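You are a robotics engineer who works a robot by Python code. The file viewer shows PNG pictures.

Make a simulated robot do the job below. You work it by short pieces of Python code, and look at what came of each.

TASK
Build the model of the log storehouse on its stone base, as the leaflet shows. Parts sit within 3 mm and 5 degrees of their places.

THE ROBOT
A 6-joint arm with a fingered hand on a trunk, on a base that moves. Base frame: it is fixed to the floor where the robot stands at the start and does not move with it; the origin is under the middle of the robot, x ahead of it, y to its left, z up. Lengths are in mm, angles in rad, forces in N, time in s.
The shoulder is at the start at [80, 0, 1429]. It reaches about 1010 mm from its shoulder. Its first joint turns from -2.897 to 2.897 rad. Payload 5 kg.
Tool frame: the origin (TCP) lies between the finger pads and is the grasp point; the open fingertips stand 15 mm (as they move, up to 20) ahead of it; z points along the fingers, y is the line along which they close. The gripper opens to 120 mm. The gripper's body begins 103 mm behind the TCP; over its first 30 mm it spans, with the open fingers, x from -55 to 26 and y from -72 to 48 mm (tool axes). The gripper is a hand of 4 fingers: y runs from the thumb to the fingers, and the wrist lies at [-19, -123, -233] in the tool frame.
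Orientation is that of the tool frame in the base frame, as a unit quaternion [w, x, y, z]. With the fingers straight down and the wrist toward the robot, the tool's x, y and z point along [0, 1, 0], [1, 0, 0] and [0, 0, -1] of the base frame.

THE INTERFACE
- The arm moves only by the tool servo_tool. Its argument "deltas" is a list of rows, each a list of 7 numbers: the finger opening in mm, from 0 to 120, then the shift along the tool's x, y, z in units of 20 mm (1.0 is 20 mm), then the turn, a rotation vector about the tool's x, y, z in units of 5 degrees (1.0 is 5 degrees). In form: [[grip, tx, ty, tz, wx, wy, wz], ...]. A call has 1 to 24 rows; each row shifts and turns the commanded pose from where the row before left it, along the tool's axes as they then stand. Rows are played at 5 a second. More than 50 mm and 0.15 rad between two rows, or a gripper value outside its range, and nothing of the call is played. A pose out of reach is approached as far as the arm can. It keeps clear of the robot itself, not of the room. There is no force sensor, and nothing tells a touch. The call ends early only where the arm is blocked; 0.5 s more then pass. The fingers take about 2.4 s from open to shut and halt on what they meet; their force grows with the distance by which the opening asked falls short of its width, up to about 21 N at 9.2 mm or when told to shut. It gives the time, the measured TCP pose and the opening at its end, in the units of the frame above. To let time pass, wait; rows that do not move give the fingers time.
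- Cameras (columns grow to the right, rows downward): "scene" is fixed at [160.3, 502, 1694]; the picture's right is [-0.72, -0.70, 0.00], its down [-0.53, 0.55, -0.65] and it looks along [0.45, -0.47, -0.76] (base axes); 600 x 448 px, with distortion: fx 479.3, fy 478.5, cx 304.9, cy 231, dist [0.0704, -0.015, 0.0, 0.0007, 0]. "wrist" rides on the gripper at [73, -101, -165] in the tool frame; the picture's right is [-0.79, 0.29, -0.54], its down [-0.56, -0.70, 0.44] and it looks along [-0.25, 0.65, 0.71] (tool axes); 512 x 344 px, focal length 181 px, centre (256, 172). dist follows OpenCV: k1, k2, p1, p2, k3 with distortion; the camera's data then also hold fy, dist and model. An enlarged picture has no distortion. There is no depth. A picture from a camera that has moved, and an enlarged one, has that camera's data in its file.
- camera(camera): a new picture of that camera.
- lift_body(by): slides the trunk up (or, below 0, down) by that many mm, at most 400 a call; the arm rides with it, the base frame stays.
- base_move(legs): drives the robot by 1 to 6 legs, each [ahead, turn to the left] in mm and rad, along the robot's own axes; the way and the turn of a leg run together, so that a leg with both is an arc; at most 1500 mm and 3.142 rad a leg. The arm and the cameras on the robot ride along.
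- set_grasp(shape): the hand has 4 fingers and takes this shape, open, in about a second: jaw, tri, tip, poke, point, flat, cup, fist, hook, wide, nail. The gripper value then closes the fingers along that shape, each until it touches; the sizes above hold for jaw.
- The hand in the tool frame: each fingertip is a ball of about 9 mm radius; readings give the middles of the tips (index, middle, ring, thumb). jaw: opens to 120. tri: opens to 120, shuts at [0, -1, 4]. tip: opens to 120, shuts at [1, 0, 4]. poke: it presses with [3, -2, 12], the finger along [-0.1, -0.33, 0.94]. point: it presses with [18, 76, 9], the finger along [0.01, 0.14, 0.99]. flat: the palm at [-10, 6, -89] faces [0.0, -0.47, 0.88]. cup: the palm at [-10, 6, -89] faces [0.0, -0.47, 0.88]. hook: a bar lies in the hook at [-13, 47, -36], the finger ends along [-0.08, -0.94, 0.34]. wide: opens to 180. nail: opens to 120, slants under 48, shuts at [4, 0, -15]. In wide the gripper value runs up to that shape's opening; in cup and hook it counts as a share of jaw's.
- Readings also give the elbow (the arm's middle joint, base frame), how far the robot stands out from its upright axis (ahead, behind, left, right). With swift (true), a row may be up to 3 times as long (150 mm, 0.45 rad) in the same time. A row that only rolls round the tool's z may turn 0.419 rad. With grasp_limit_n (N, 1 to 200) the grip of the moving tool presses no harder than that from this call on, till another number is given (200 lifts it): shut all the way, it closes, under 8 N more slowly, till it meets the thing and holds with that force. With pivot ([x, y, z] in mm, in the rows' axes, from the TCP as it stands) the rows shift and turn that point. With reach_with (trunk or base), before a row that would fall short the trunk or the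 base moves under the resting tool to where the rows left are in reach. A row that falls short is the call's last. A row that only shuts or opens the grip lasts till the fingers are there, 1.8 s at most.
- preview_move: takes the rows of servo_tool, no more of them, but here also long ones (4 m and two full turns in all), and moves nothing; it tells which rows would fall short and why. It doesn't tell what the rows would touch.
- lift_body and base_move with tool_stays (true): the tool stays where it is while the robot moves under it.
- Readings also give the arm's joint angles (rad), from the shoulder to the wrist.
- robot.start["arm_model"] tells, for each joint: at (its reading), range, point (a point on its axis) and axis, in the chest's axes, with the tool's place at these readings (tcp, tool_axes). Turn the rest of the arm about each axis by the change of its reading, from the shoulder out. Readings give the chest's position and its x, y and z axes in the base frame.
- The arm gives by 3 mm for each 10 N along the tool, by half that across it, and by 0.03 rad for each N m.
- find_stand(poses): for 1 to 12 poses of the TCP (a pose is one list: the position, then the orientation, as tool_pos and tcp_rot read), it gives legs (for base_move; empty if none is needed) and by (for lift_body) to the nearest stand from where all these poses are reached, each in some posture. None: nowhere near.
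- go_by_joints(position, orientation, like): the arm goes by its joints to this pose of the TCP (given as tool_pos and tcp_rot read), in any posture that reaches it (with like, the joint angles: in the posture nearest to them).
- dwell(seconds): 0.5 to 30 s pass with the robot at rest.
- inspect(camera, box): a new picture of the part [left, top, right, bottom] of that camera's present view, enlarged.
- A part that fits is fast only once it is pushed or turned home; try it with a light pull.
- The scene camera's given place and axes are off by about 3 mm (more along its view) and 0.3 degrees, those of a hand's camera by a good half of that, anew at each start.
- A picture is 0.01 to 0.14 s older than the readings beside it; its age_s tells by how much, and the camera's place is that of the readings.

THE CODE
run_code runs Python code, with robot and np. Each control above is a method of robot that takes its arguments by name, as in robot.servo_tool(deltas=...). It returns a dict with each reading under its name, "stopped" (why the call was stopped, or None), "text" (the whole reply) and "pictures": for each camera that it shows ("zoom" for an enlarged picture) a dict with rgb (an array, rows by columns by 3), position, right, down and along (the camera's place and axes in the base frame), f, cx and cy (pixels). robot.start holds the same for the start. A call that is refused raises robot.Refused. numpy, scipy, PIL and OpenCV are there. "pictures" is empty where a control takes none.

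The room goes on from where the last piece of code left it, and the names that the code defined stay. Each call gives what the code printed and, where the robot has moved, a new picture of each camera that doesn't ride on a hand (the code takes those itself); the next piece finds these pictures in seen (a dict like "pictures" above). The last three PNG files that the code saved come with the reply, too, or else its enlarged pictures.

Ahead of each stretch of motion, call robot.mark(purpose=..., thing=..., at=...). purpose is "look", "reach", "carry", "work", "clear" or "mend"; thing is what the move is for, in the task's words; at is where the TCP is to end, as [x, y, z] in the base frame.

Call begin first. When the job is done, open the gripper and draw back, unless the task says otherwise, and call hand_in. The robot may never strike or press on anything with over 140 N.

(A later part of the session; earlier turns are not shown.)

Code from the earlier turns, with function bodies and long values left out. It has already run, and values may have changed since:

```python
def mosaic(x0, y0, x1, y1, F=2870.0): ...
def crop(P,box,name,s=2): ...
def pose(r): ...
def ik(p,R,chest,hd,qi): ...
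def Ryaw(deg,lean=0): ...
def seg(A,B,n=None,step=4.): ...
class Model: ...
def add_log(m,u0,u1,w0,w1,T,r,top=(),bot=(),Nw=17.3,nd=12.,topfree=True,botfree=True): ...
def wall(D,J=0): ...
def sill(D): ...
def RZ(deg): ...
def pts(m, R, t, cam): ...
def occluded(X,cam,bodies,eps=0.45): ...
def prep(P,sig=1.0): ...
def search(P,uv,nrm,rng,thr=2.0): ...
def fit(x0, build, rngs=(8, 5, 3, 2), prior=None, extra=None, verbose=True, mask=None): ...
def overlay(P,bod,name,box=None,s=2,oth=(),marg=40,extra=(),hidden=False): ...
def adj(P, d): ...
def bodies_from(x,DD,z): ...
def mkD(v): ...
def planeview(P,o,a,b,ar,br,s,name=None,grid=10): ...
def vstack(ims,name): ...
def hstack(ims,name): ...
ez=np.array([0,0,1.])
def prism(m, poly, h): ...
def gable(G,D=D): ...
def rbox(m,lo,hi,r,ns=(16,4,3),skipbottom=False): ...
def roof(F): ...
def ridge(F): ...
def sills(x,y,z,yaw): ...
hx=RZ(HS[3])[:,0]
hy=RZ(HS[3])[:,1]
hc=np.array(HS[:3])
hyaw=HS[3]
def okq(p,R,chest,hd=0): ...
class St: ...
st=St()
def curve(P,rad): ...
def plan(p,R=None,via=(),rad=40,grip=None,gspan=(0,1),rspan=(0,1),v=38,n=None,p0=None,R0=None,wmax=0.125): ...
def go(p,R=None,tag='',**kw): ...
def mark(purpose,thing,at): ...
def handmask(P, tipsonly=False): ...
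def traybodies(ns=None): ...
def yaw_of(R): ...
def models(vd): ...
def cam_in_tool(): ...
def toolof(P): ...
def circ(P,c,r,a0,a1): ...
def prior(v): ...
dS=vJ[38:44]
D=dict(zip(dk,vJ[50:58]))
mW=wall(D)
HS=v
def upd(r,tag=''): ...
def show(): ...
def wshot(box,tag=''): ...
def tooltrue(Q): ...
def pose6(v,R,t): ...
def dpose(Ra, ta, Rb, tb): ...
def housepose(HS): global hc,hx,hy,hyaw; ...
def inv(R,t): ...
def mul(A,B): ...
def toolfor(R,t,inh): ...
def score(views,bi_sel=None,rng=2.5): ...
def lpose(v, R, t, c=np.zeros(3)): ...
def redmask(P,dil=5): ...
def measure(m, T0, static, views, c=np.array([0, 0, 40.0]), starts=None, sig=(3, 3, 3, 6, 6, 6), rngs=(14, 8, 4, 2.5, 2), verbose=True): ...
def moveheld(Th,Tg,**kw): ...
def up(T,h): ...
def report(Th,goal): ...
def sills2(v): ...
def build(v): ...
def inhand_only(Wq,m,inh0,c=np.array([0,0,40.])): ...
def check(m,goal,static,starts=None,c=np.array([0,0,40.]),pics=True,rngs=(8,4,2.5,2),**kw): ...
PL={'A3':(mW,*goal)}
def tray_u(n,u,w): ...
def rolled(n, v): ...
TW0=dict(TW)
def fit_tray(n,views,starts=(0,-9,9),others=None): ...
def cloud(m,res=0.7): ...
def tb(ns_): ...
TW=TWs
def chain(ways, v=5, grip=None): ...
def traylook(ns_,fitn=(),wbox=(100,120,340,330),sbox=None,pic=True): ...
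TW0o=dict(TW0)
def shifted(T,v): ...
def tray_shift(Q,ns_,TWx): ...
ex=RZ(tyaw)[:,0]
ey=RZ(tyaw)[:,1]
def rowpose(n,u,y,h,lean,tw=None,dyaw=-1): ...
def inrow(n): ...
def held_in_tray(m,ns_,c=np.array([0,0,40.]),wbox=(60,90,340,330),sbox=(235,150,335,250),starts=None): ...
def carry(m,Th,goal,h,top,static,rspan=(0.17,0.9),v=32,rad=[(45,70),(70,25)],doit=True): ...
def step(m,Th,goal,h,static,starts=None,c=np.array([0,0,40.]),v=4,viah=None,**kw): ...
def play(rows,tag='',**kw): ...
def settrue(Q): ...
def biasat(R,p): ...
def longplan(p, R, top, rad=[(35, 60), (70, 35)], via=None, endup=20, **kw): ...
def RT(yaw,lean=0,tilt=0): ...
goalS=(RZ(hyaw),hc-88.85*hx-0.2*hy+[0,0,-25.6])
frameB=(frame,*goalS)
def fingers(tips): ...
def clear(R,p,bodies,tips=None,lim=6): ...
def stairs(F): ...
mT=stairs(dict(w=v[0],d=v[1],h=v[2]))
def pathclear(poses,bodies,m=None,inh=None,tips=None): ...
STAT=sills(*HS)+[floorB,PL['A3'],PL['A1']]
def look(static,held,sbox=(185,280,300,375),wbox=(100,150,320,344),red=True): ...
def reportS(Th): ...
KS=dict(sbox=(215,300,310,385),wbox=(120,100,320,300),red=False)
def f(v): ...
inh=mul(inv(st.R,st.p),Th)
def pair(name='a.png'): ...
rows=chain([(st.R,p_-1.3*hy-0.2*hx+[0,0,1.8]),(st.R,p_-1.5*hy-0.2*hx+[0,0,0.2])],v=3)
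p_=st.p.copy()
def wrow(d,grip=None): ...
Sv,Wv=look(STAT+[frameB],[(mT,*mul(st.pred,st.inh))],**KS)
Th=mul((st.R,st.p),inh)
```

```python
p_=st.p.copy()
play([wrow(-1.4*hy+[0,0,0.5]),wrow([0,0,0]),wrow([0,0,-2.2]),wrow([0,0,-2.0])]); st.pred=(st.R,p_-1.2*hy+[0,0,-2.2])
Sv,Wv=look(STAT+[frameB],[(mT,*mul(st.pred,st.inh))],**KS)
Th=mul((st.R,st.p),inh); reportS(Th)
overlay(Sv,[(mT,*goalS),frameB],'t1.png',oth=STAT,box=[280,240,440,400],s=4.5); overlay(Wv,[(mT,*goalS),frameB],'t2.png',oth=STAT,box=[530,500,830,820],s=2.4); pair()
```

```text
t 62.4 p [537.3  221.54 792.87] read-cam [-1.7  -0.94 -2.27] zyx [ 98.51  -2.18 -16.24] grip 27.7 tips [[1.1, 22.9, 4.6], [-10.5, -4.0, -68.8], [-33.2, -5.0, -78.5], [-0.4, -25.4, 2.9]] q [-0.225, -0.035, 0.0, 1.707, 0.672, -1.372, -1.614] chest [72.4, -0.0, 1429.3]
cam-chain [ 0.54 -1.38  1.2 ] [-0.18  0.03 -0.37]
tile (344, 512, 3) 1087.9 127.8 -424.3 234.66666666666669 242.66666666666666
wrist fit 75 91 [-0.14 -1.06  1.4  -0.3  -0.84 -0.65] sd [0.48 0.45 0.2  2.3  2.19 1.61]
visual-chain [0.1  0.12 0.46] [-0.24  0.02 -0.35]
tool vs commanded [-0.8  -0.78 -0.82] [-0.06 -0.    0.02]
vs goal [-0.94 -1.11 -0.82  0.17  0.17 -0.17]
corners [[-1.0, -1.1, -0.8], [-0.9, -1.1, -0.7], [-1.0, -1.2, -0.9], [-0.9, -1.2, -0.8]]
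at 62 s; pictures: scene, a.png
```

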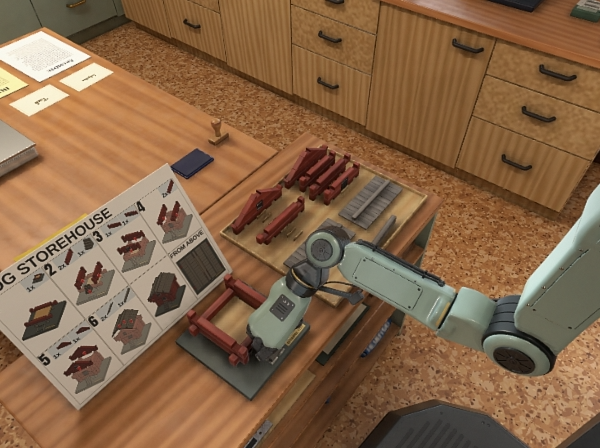

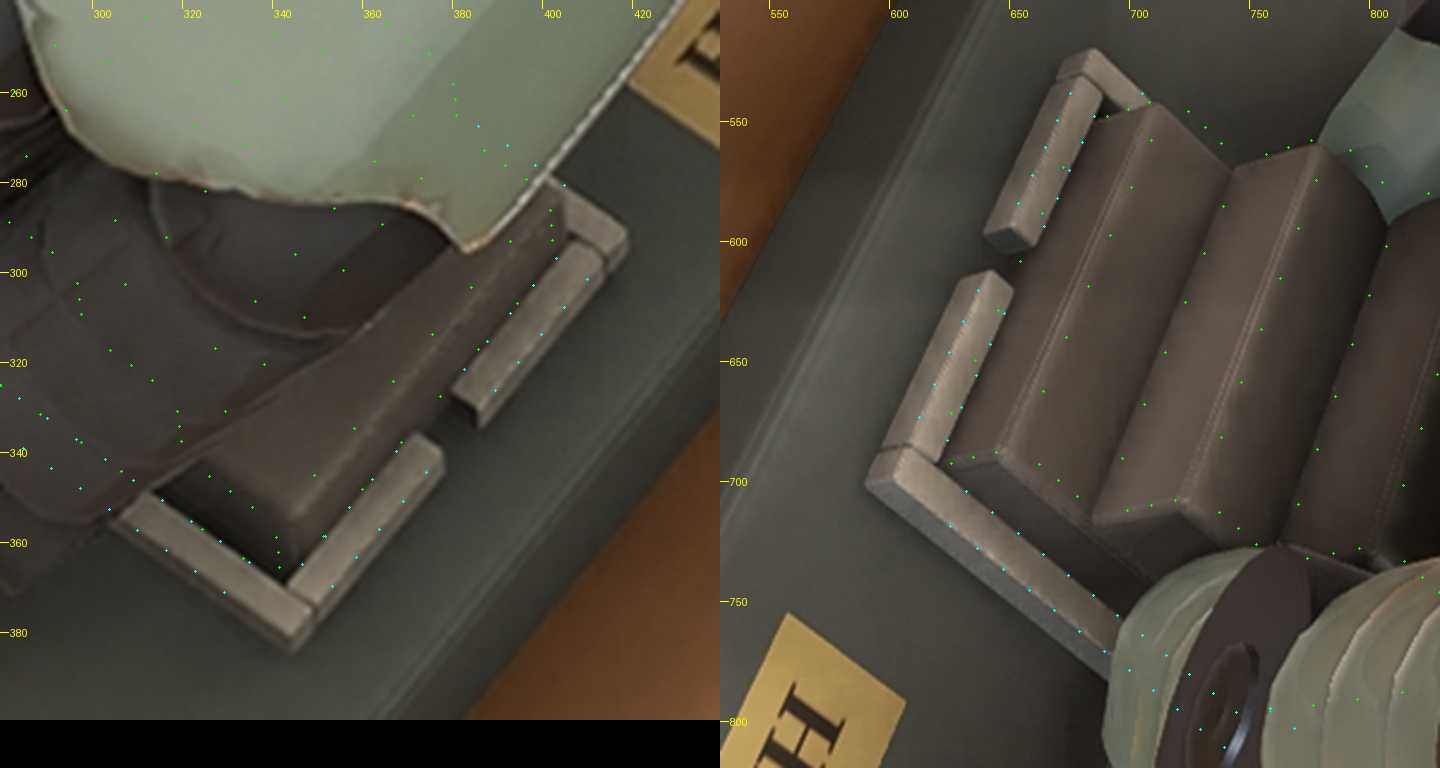

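```python
PL['ST']=(mT,*lpose(np.array([-0.7,-0.9,0,0,0,0]),*goalS))
HB=dict(PL); HB['s0'],HB['s1']=sills(*HS)
rest=['A2','G1','B3','B2','B1','G2']
tipsopen=[[2,18.8,4.5],0,0,[0.3,-20.6,3]]
for u,y,h,l in [(68.5,0,41,-1),(68.5,-0.5,41,-2),(130,0,41,-2)]: print(u,clear(*rowpose('B1',u,y,h,l),tb(rest),tipsopen,10))
for u,y,h,l in [(58,0,41,-2),(62,0,41,-2),(65,0,41,-2)]: print(u,clear(*rowpose('B1',u,y,h,l),tb([k for k in rest if k!='B1']),tipsopen,10))
mark('clear','steps',st.p+[0,0,60]-15*hx)
play([wrow([0,0,0.8],grip=33),wrow([0,0,0],grip=41)],'open')
Rg,pg=rowpose('B1',68.5,-0.3,41,-2)
mark('reach','back wall (step 3)',pg)
rows=longplan(pg+[0,0,24],Rg,0,via=[st.cmd[1]+[0,0,85]-12*hx,pg+[0,0,85]],rad=[(40,50),(70,50)],rspan=(0.15,0.85),grip=21,gspan=(0.3,0.8),v=40)
print(pathclear(plan.poses[:12],HB))
```

```text
68.5 {'t-B2': 0.9, 'i-B1': 2.8, 't-B1': 1.7, 'i-G2': 2.2}
68.5 {'t-B2': 0.3, 'i-B1': 2.3, 't-B1': 2.2, 'i-G2': 2.9}
130 {'t-A2': -0.4, 'i-G1': 6.4}
58 {'t-B2': -0.3, 'i-G2': -1.1, 'c-G2': 7.0}
62 {'t-B2': 1.2, 'i-G2': 0.3, 'c-G2': 9.0}
65 {'t-B2': 2.5, 'i-G2': 1.4}
t 63.9 p [538.11 219.91 790.82] read-cam [-2.31 -0.21  0.78] zyx [ 98.45  -2.09 -16.1 ] grip 40.7 tips [[-0.5, 30.3, 5.5], [-11.0, -5.1, -57.0], [-32.9, -8.5, -66.1], [0.2, -31.4, 2.3]] q [-0.223, -0.033, 0.0, 1.703, 0.672, -1.374, -1.614] chest [72.5, -0.1, 1429.3]
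cam-chain [ 1.35 -3.01 -1.65] [-0.28  0.15 -0.42]
26 every row is in reach bias [ 0.73 -0.51  1.19]
{'i-A3': 6.7, 'c-A3': 11.1, 't-A1': 8.3, 'i-ST': 5.5, 't-ST': 3.2, 'c-ST': 19.3, 'i-s0': 13.4, 't-s0': 12.7, 'c-s0': 22.7}
at 64 s; pictures: scene
```

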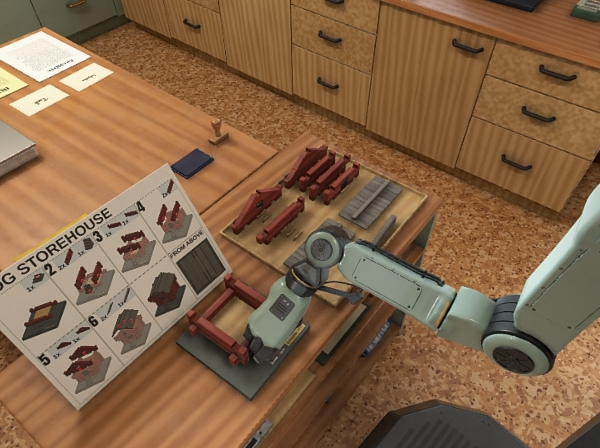

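```python
rows=longplan(pg+[0,0,24],Rg,0,via=[st.cmd[1]+[0,0,85]-12*hx,pg+[0,0,85]],rad=[(40,50),(70,50)],rspan=(0.12,0.88),grip=21,gspan=(0.3,0.8),v=44,wmax=0.135)
play(rows,'to B1'); st.pred=st.next
traylook(rest,(),wbox=(100,120,400,344)); print(inrow('B1'))
Sv=adj(mosaic(180,265,310,385),dS); overlay(Sv,[PL['ST'],frameB,PL['A1'],PL['A3']],'b.png',oth=STAT,s=1.7)
```

```text
22 every row is in reach bias [ 0.73 -0.51  1.19]
t 68.7 p [ 825.68 -181.04  825.36] read-cam [ 0.82 -0.36  1.24] zyx [ 5.66 -2.16  0.15] grip 19.5 tips [[0.7, 21.0, 5.0], [-11.8, -4.1, -54.9], [-32.7, -9.2, -64.9], [0.1, -20.3, 3.8]] q [0.379, 0.553, 0.0, 0.988, 0.367, -0.948, -0.597] chest [72.7, -0.3, 1429.3]
cam-chain [-1.24 -4.8   0.01] [-0.06 -0.09 -0.36]
tile (344, 512, 3) 1087.9 -352.3 -688.4 314.6666666666667 286.6666666666667
n 589 rms 0.42 per view [(0, 0, 87), (0, 1, 59), (0, 2, 145), (0, 3, 163), (0, 4, 90), (0, 5, 39)]
cam [ 2.52 -0.93 -0.78  0.58 -1.83  1.17] [0.16 0.14 0.09 0.61 0.62 0.31]
visual-chain [-0.39 -5.61  2.18] [ 0.06 -0.06 -0.34]
tool vs commanded [-1.12 -5.1   0.99] [ 0.29 -0.12 -0.06]
[63.59 -2.   66.  ]
at 69 s; pictures: scene, a.png, b.png
```

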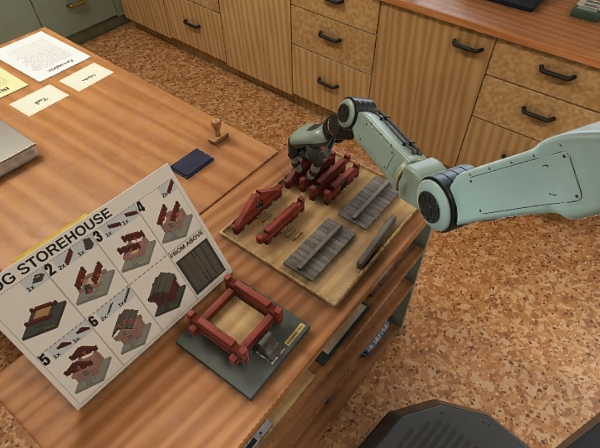

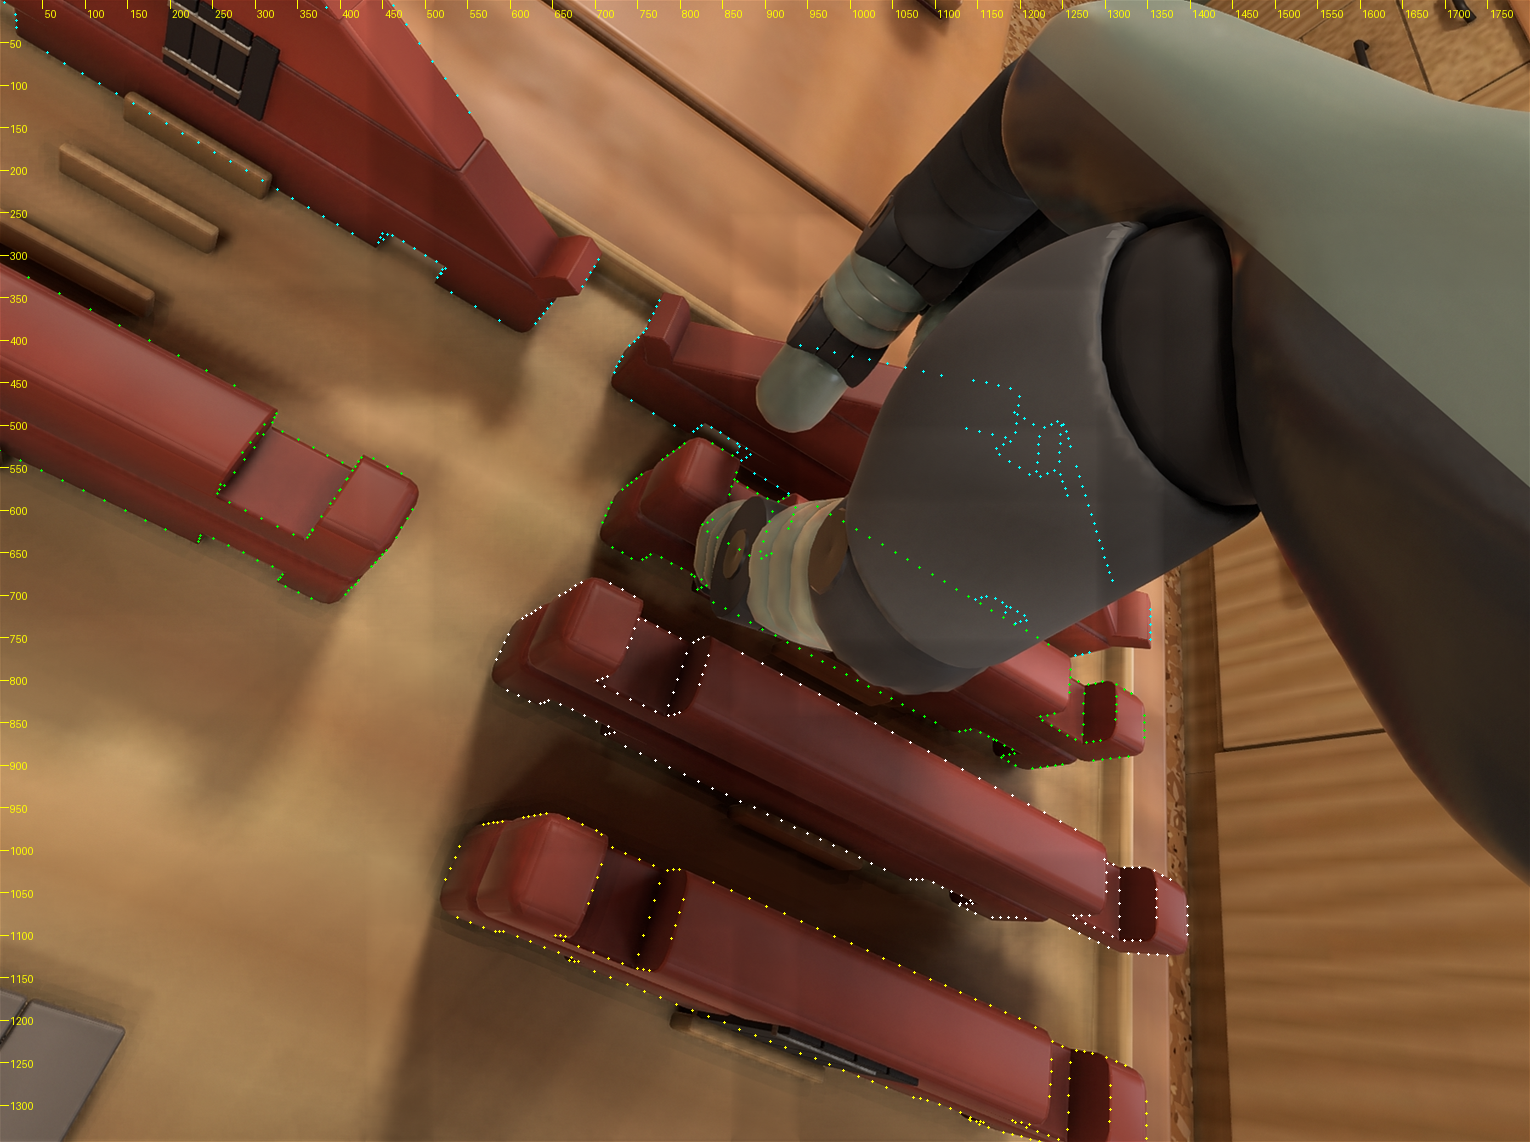

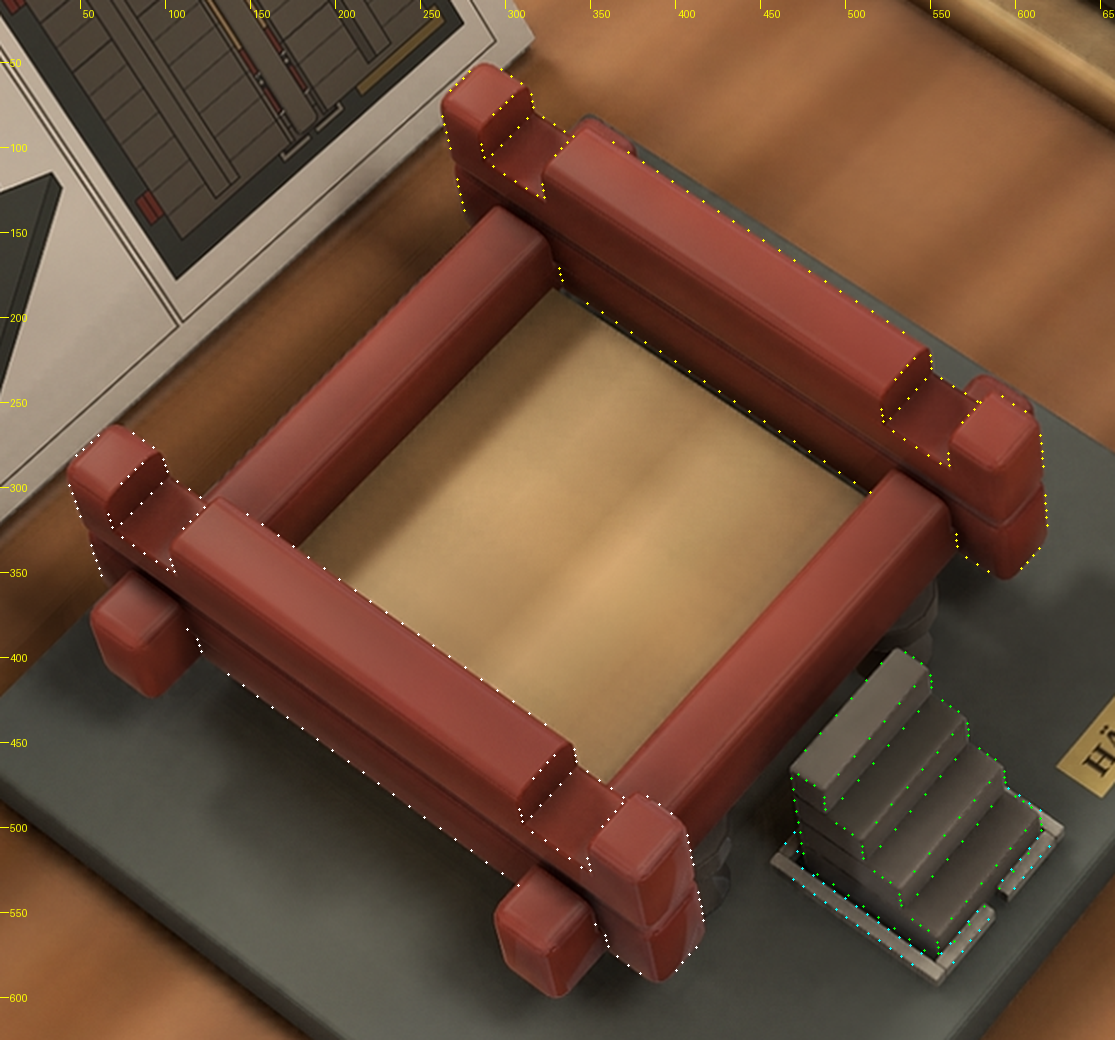

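```python
Rg,pg=rowpose('B1',69.5,0.0,41,-2)
rows=list(plan(pg,Rg,via=[pg+[0,0,14]],rad=8,v=8))+[[8,0,0,0,0,0,0]]
play(rows,'pinch post',grasp_limit_n=4); st.pred=(Rg,pg)
traylook(rest,(),wbox=(100,120,400,344),pic=False); print(inrow('B1'))
TW0['B1']=TW0o['B1']; v=fit_tray('B1',[st.Wv],starts=(0,))
overlay(st.Wv,traybodies(rest),'a.png',box=[500,200,1500,1100],s=1)
```

```text
t 71.1 p [ 824.42 -174.02  801.49] read-cam [0.38 0.72 0.01] zyx [ 6.24 -1.74 -0.15] grip 9.8 tips [[2.3, 13.8, 6.1], [-11.3, -3.8, -61.2], [-33.3, -8.0, -71.3], [-0.2, -17.3, 4.4]] q [0.365, 0.56, 0.0, 0.908, 0.374, -0.88, -0.623] chest [72.5, -0.2, 1429.3]
cam-chain [-3.74 -3.88  1.14] [-0.12  0.18  0.15]
tile (344, 512, 3) 1087.9 -352.3 -688.4 314.6666666666667 286.6666666666667
n 477 rms 0.45 per view [(0, 0, 89), (0, 1, 41), (0, 2, 116), (0, 3, 134), (0, 4, 66), (0, 5, 25)]
cam [ 1.02 -1.12 -0.18  0.08  0.82  1.04] [0.14 0.13 0.09 0.63 0.61 0.3 ]
visual-chain [-2.75 -3.99  2.42] [-0.11  0.14  0.09]
tool vs commanded [-2.42  1.6   0.23] [-0.17  0.2   0.43]
[71.36 -2.25 41.23]
B1 73 83 [-0.01  0.33 -2.55  0.84]
at 71 s; pictures: scene, a.png
```

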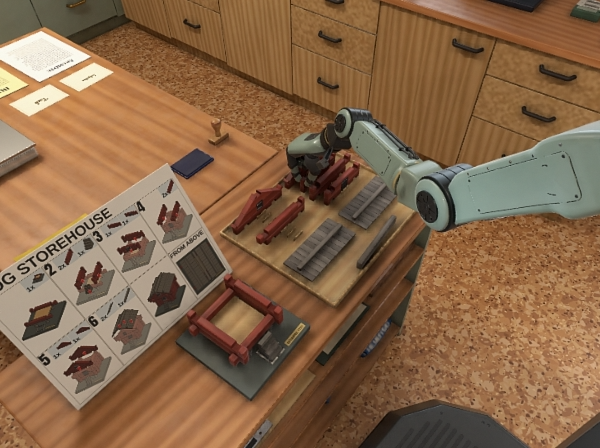

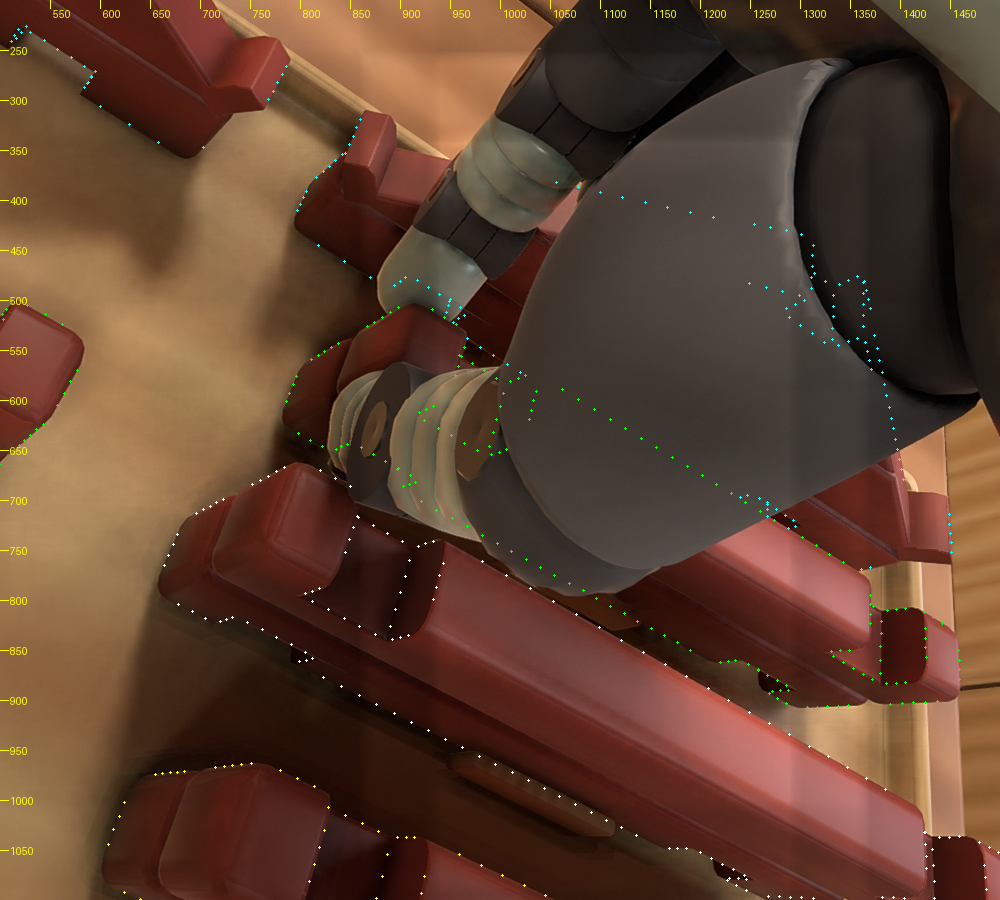

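```python
mark('work','back wall: draw it clear of the gable',st.p+62*ey)
pe=st.p+62*ey+3.0*ex
rows=plan(pe,via=[st.p+8*ey+3.0*ex],rad=5,v=10); play(rows,'draw'); st.pred=(st.R,pe)
TW0['B1']=(TW0o['B1'][0],TW0o['B1'][1]+62*ey); TW['B1']=TW0['B1']
traylook(rest,('B1',),wbox=(100,120,400,344),sbox=(245,135,345,235),pic=False); print(inrow('B1'),(TW['B1'][1]-TW0o['B1'][1])@np.array([ey,ex]).T)
overlay(st.Sv,traybodies(rest),'b.png',box=[0,0,599,599],s=1.8)
```

```text
t 73.4 p [ 821.3  -111.39  803.38] read-cam [ 0.2  -0.41 -0.58] zyx [ 6.15 -1.9  -0.31] grip 7.8 tips [[1.6, 13.6, 5.0], [-11.4, -3.4, -55.5], [-32.1, -9.4, -65.1], [0.2, -14.1, 4.4]] q [0.264, 0.482, 0.0, 1.042, 0.288, -0.901, -0.476] chest [72.7, -0.5, 1429.3]
cam-chain [-2.66 -3.18  2.93] [-0.26  0.01  0.06]
tile (344, 512, 3) 1087.9 -352.3 -688.4 314.6666666666667 286.6666666666667
n 484 rms 0.46 per view [(0, 0, 96), (0, 1, 109), (0, 2, 81), (0, 3, 159), (0, 4, 33)]
cam [ 1.01  0.51  0.83 -0.9  -3.11  0.16] [0.11 0.13 0.07 0.59 0.5  0.24]
visual-chain [-2.4  -4.04  2.27] [-0.16  0.16  0.1 ]
tool vs commanded [ 0.45 -0.04 -0.05] [0.1  0.15 0.05]
B1 79 196 [-2.2  -1.51 -9.73 -1.67]
[133.26   1.19  41.18] [59.66  2.04]
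at 73 s; pictures: scene, b.png
```

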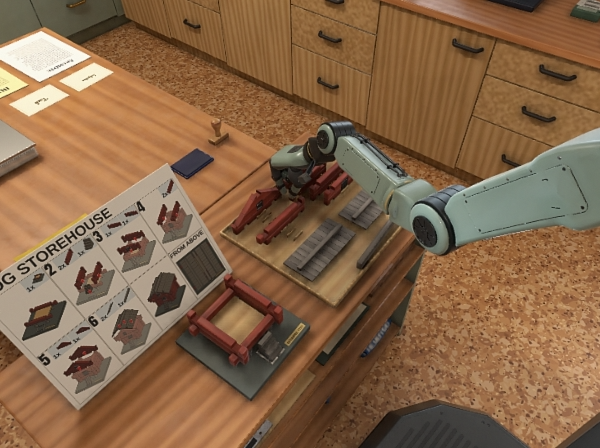

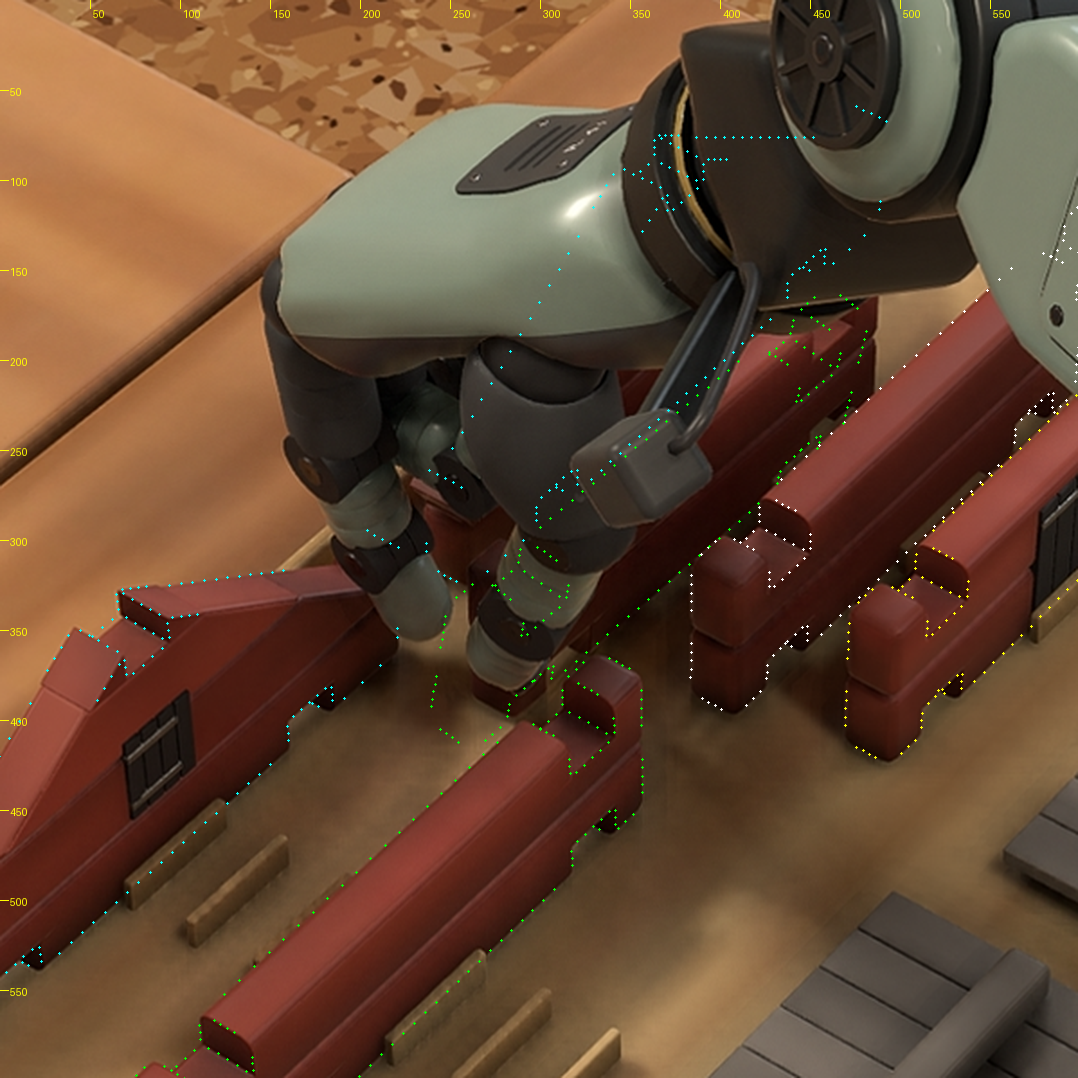

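```python
TW0['B1']=(TW0o['B1'][0],TW0o['B1'][1]+45*ey); TW['B1']=TW0['B1']
v=fit_tray('B1',[st.Wv,st.Sv],starts=(0,-4,4)); print((TW['B1'][1]-TW0o['B1'][1])@np.array([ey,ex]).T)
overlay(st.Sv,traybodies(rest),'a.png',box=[100,100,599,450],s=2.4); overlay(st.Wv,traybodies(rest),'b.png',box=[600,300,1600,1100],s=1.2)
tray_shift(st.Sv,['G1','B3','B2','A2'],TW)
```

```text
B1 149 192 [-0.25 -1.12 -0.   -1.08]
[44.67  1.12]
[-0.07  0.04  0.03] (np.float64(373.6354578931504), np.int64(446)) (np.float64(371.32033761768383), np.int64(446))
at 73 s; pictures: a.png, b.png
```

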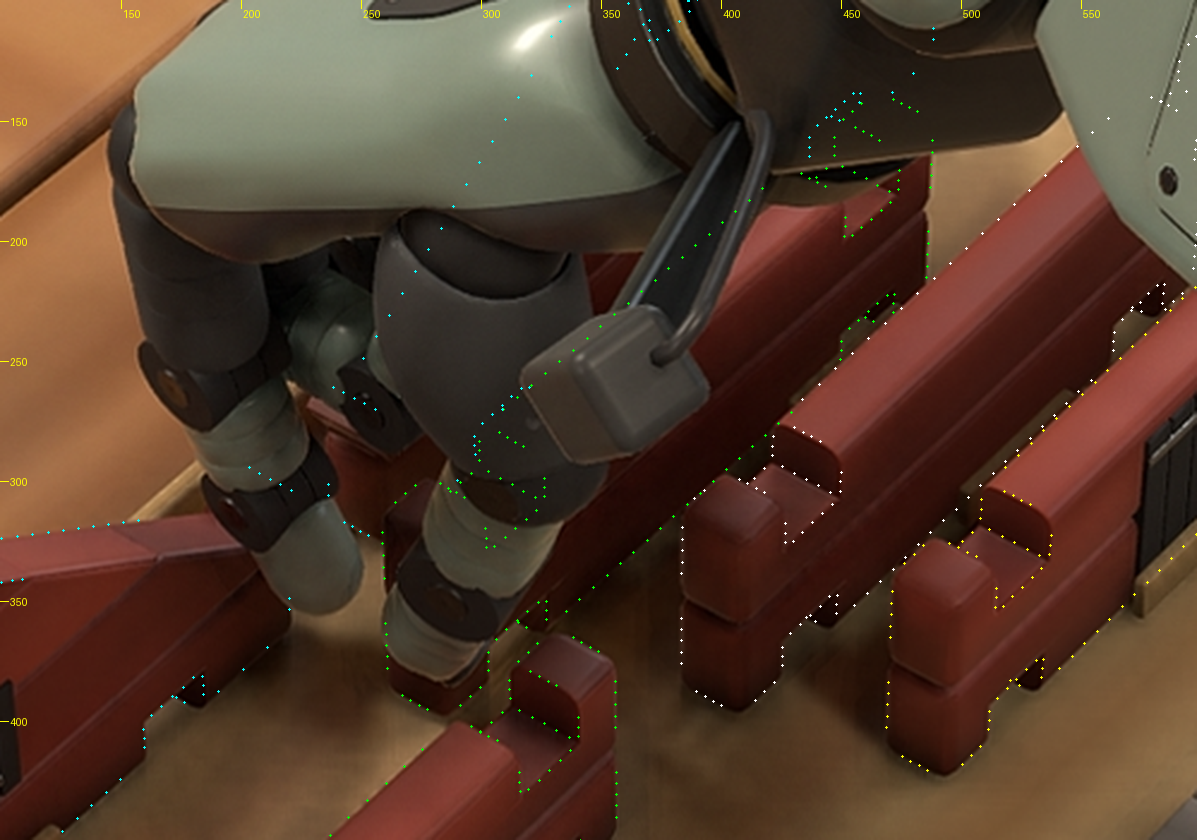

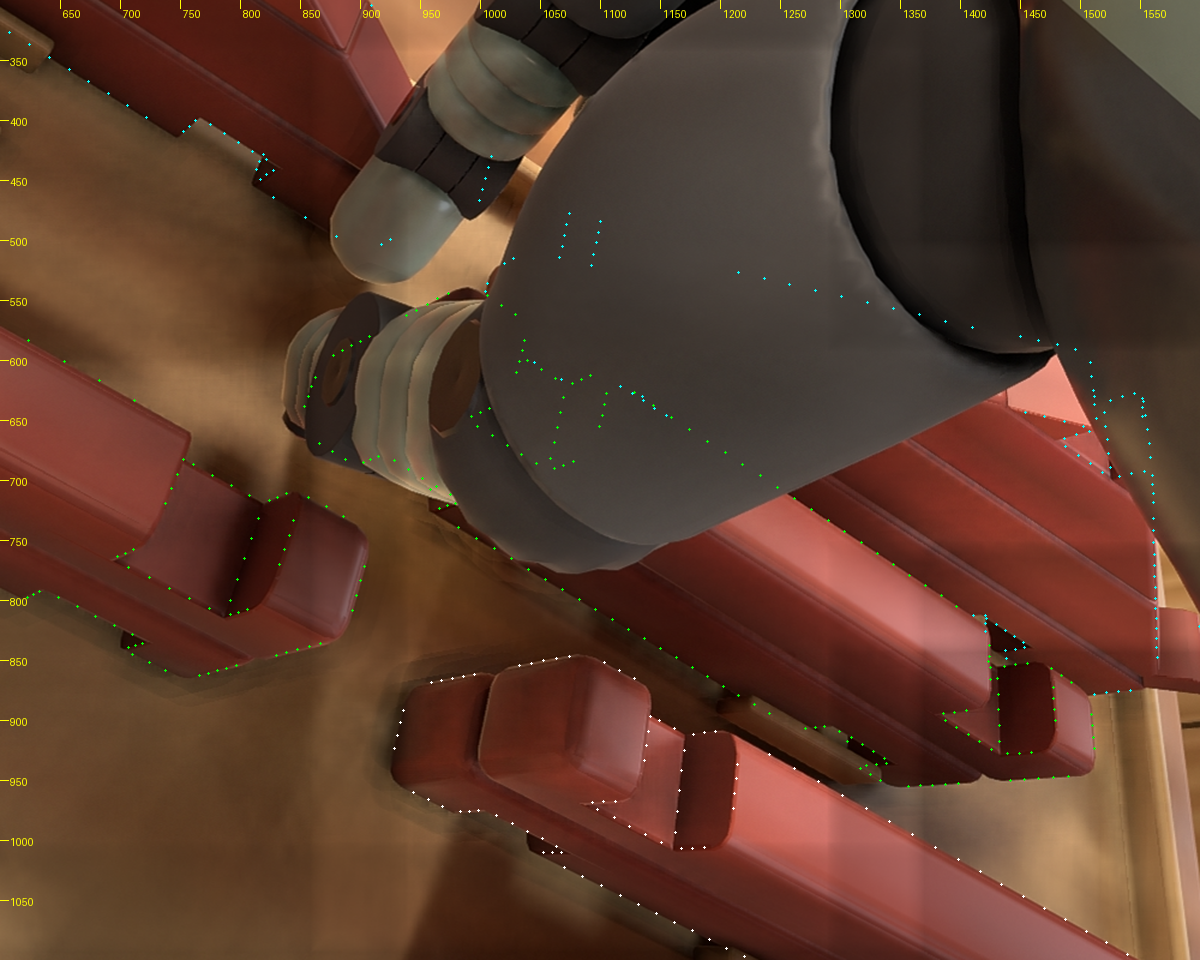

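```python
tipsopen=[[1.5,18.3,4.7],0,0,[0.3,-20.5,3.2]]
for u,y,h,l in [(52,0.5,41.3,-5),(52,0,41.3,-7),(55,0.5,41.3,-5),(49,0.5,41.3,-6),(70,0.8,41.3,-5),(90,1.2,41.3,-4),(113,1.5,41.3,-3)]: print((u,y,h,l),clear(*rowpose('B1',u,y,h,l,dyaw=-2),tb(rest),tipsopen,5))
```

```text
(52, 0.5, 41.3, -5) {'t-B2': -1.0, 'i-B1': 1.5, 't-B1': 2.3, 'i-G2': -2.0}
(52, 0, 41.3, -7) {'t-B2': -2.1, 'i-B1': 1.0, 't-B1': 2.8, 'i-G2': -0.7}
(55, 0.5, 41.3, -5) {'t-B2': -1.0, 'i-B1': 1.5, 't-B1': 2.4, 'i-G2': -1.1}
(49, 0.5, 41.3, -6) {'t-B2': -1.4, 'i-B1': 1.6, 't-B1': 2.3, 'i-G2': -2.5}
(70, 0.8, 41.3, -5) {'t-B2': -0.4, 'i-B1': 1.5, 't-B1': 2.4, 'i-G2': 3.3}
(90, 1.2, 41.3, -4) {'t-B2': 1.8, 'i-B1': 1.5, 't-B1': 2.4, 'i-G2': 4.9}
(113, 1.5, 41.3, -3) {'i-B1': 1.4, 't-B1': 2.5}
at 73 s; pictures: none, as the robot has not moved
```

```python
mark('mend','back wall: grip its middle after the pinch slid off the post',rowpose('B1',50,0.8,41.3,-5)[1])
ways=[rowpose('B1',u,y,h,l,dyaw=-2) for u,y,h,l in [(131,1.5,48,-2),(120,1.5,53,-3),(105,1.4,49,-3),(92,1.2,43,-4),(78,1.0,41.3,-5),(50,0.8,41.3,-5)]]
rows=np.array(chain(ways,v=14.5,grip=20.5)); print(len(rows))
rows=np.r_[[[20.5,0,0,0,0,0,0]],rows]
play(rows,'to middle',grasp_limit_n=12)
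traylook(['A2','G1','B3','B2','B1'],('B1',),wbox=(100,120,400,344),sbox=(245,135,345,235),pic=False); print(inrow('B1'),(TW['B1'][1]-TW0o['B1'][1])@np.array([ey,ex]).T,clear(st.R,st.p,tb(rest)))
overlay(st.Sv,traybodies(rest),'a.png',box=[100,50,599,450],s=2); overlay(st.Wv,traybodies(rest),'b.png',box=[500,200,1600,1100],s=1)
```

```text
8
t 76.2 p [ 828.71 -192.64  802.05] read-cam [ 0.79 -0.86  0.45] zyx [ 4.58 -5.28 -0.21] grip 19.9 tips [[0.7, 19.0, 5.3], [-11.4, -3.4, -55.5], [-32.1, -9.4, -65.1], [-0.2, -19.8, 4.1]] q [0.4, 0.559, 0.0, 0.887, 0.436, -0.812, -0.675] chest [72.4, -0.0, 1429.3]
cam-chain [-4.25 -1.64  1.65] [-0.35 -0.13 -0.08]
tile (344, 512, 3) 1087.9 -352.3 -688.4 314.6666666666667 286.6666666666667
n 366 rms 0.44 per view [(0, 0, 81), (0, 1, 37), (0, 2, 135), (0, 3, 107)]
cam [ 2.81  0.3   0.67  1.55 -0.75  1.78] [0.14 0.13 0.09 0.67 0.7  0.33]
visual-chain [-2.93 -3.76  2.65] [-0.22 -0.19 -0.08]
tool vs commanded [-0.67  0.27  0.17] [-0.06 -0.36 -0.18]
B1 170 201 [-0.34 -1.06  0.19 -1.02]
[50.34  0.19 41.47] [44.73  1.04] {'t-B2': -1.1, 'i-B1': 1.9, 't-B1': 1.9, 'i-G2': -3.1}
at 76 s; pictures: scene, a.png, b.png
```

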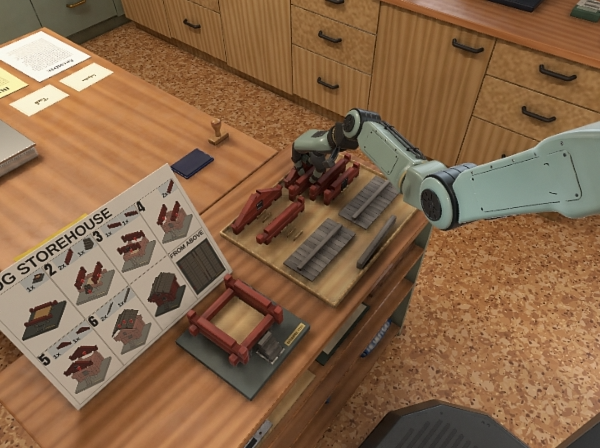

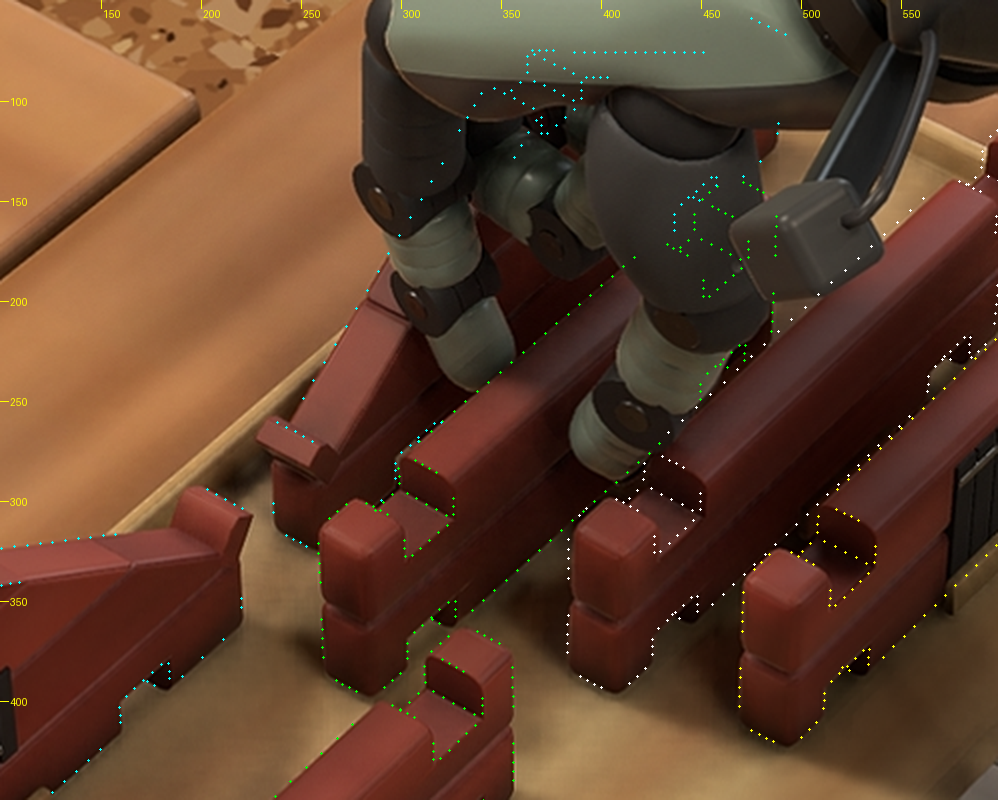

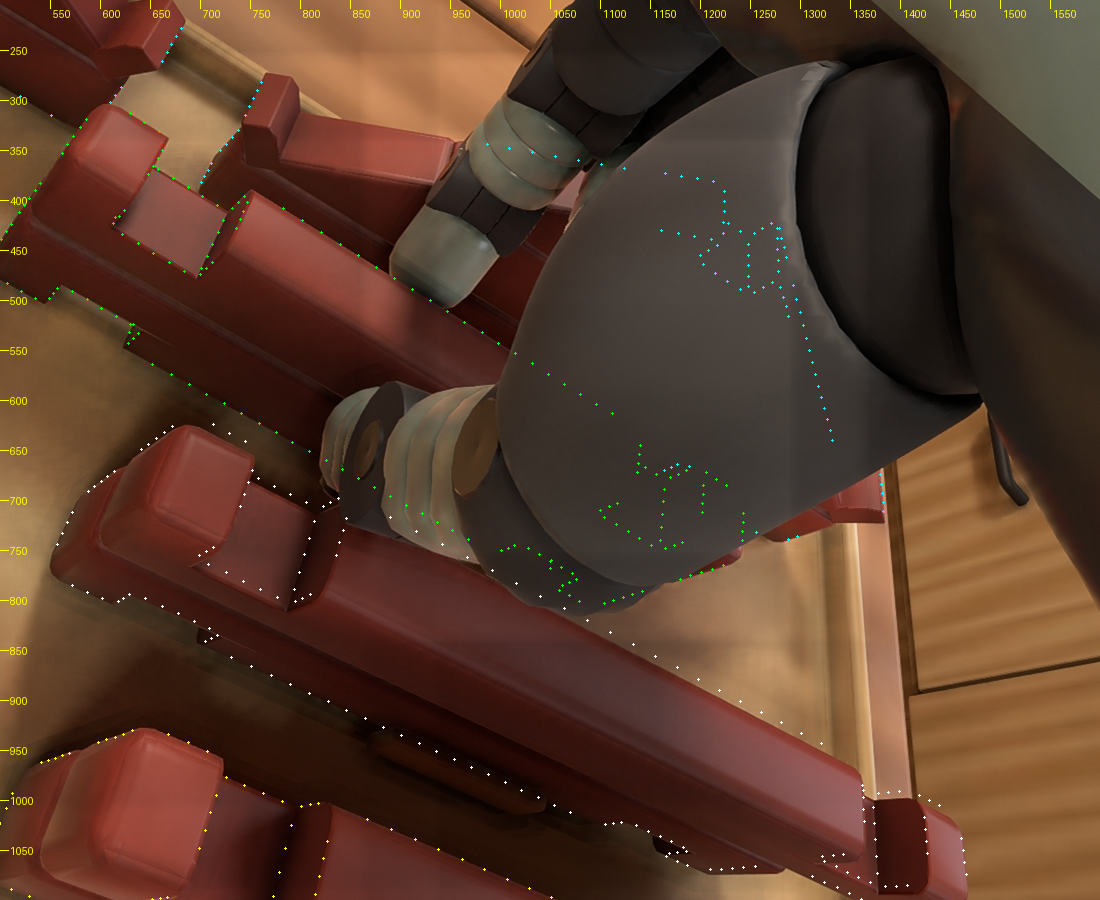

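```python
mark('reach','back wall (step 3)',st.p-2*ey)
rows=chain([(st.R,st.p-1.5*ey+0.4*ex-0.4*ez)],v=6,grip=15)+[[3,0,0,0,0,0,0]]*2
play(rows,'pinch B1',grasp_limit_n=12); st.R,st.p=st.pred
st.inh=mul(inv(st.R,st.p),TW['B1'])
goal=(RZ(hyaw+90),hc+55*hx+[0,0,D['H']])
mark('carry','back wall (step 3)',toolfor(*goal,st.inh)[1])
rows=chain([(st.R,st.p+[0,0,2]+0.3*ey*0),(st.R,st.p+[0,0,5]),(st.R,st.p+[0,0,9]),(st.R,st.p+[0,0,15])],v=6.1); play(rows,'lift')
rest=['A2','G1','B3','B2','G2']
Th=held_in_tray(mW,rest,wbox=(100,120,400,344),sbox=(245,135,345,235)); print(dpose(*Th,*TW['B1']))
tray_shift(st.Sv,['G1','B3','B2','A2'],TW)
```

```text
t 77.5 p [ 829.83 -196.99  802.33] read-cam [ 1.17  0.09 -0.33] zyx [ 4.48 -5.33 -0.2 ] grip 17.1 tips [[2.1, 15.1, 4.3], [-10.8, -3.9, -65.9], [-31.8, -8.4, -73.9], [-0.3, -15.5, 3.3]] q [0.403, 0.564, 0.0, 0.874, 0.438, -0.808, -0.681] chest [72.6, -0.3, 1429.3]
cam-chain [-3.7  -4.55  2.34] [-0.33 -0.18 -0.18]
t 78.9 p [ 830.31 -195.    816.95] read-cam [ 0.59 -0.3   0.45] zyx [ 4.53 -5.3  -0.1 ] grip 17.1 tips [[2.1, 15.1, 4.3], [-10.4, -2.6, -68.7], [-34.2, -4.8, -79.0], [-0.3, -15.5, 3.3]] q [0.403, 0.552, 0.0, 0.944, 0.419, -0.859, -0.649] chest [72.7, -0.3, 1429.3]
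cam-chain [-3.27 -2.5   1.96] [-0.23 -0.15 -0.12]
tile (344, 512, 3) 1087.9 -352.3 -688.4 314.6666666666667 286.6666666666667
n 433 rms 0.43 per view [(0, 0, 86), (0, 1, 34), (0, 2, 140), (0, 3, 157), (0, 4, 10)]
cam [ 1.47  0.41 -0.17  0.21  0.69 -0.16]
visual-chain [-3.13 -3.93  2.79] [-0.26 -0.18 -0.13]
tool vs commanded [-0.15 -0.23  0.13] [-0.04  0.01 -0.05]
   [ 0.64  0.29 -0.25 -0.64 -0.29  1.59] 184.2 206
   [ 0.64  0.29 -0.25 -0.64 -0.29  1.59] 184.2 206
   [ 0.64  0.29 -0.25 -0.64 -0.29  1.59] 184.2 206
   [ 0.64  0.29 -0.25 -0.64 -0.29  1.59] 184.2 206
sd [0.06 0.14 0.17 0.16 0.1  0.08]
[ 0.61  0.09 14.89 -0.62 -0.25  1.54]
[-0.05  0.03  0.03] (np.float64(390.44390553451547), np.int64(446)) (np.float64(386.8293496391878), np.int64(446))
at 79 s; pictures: scene, a.png
```

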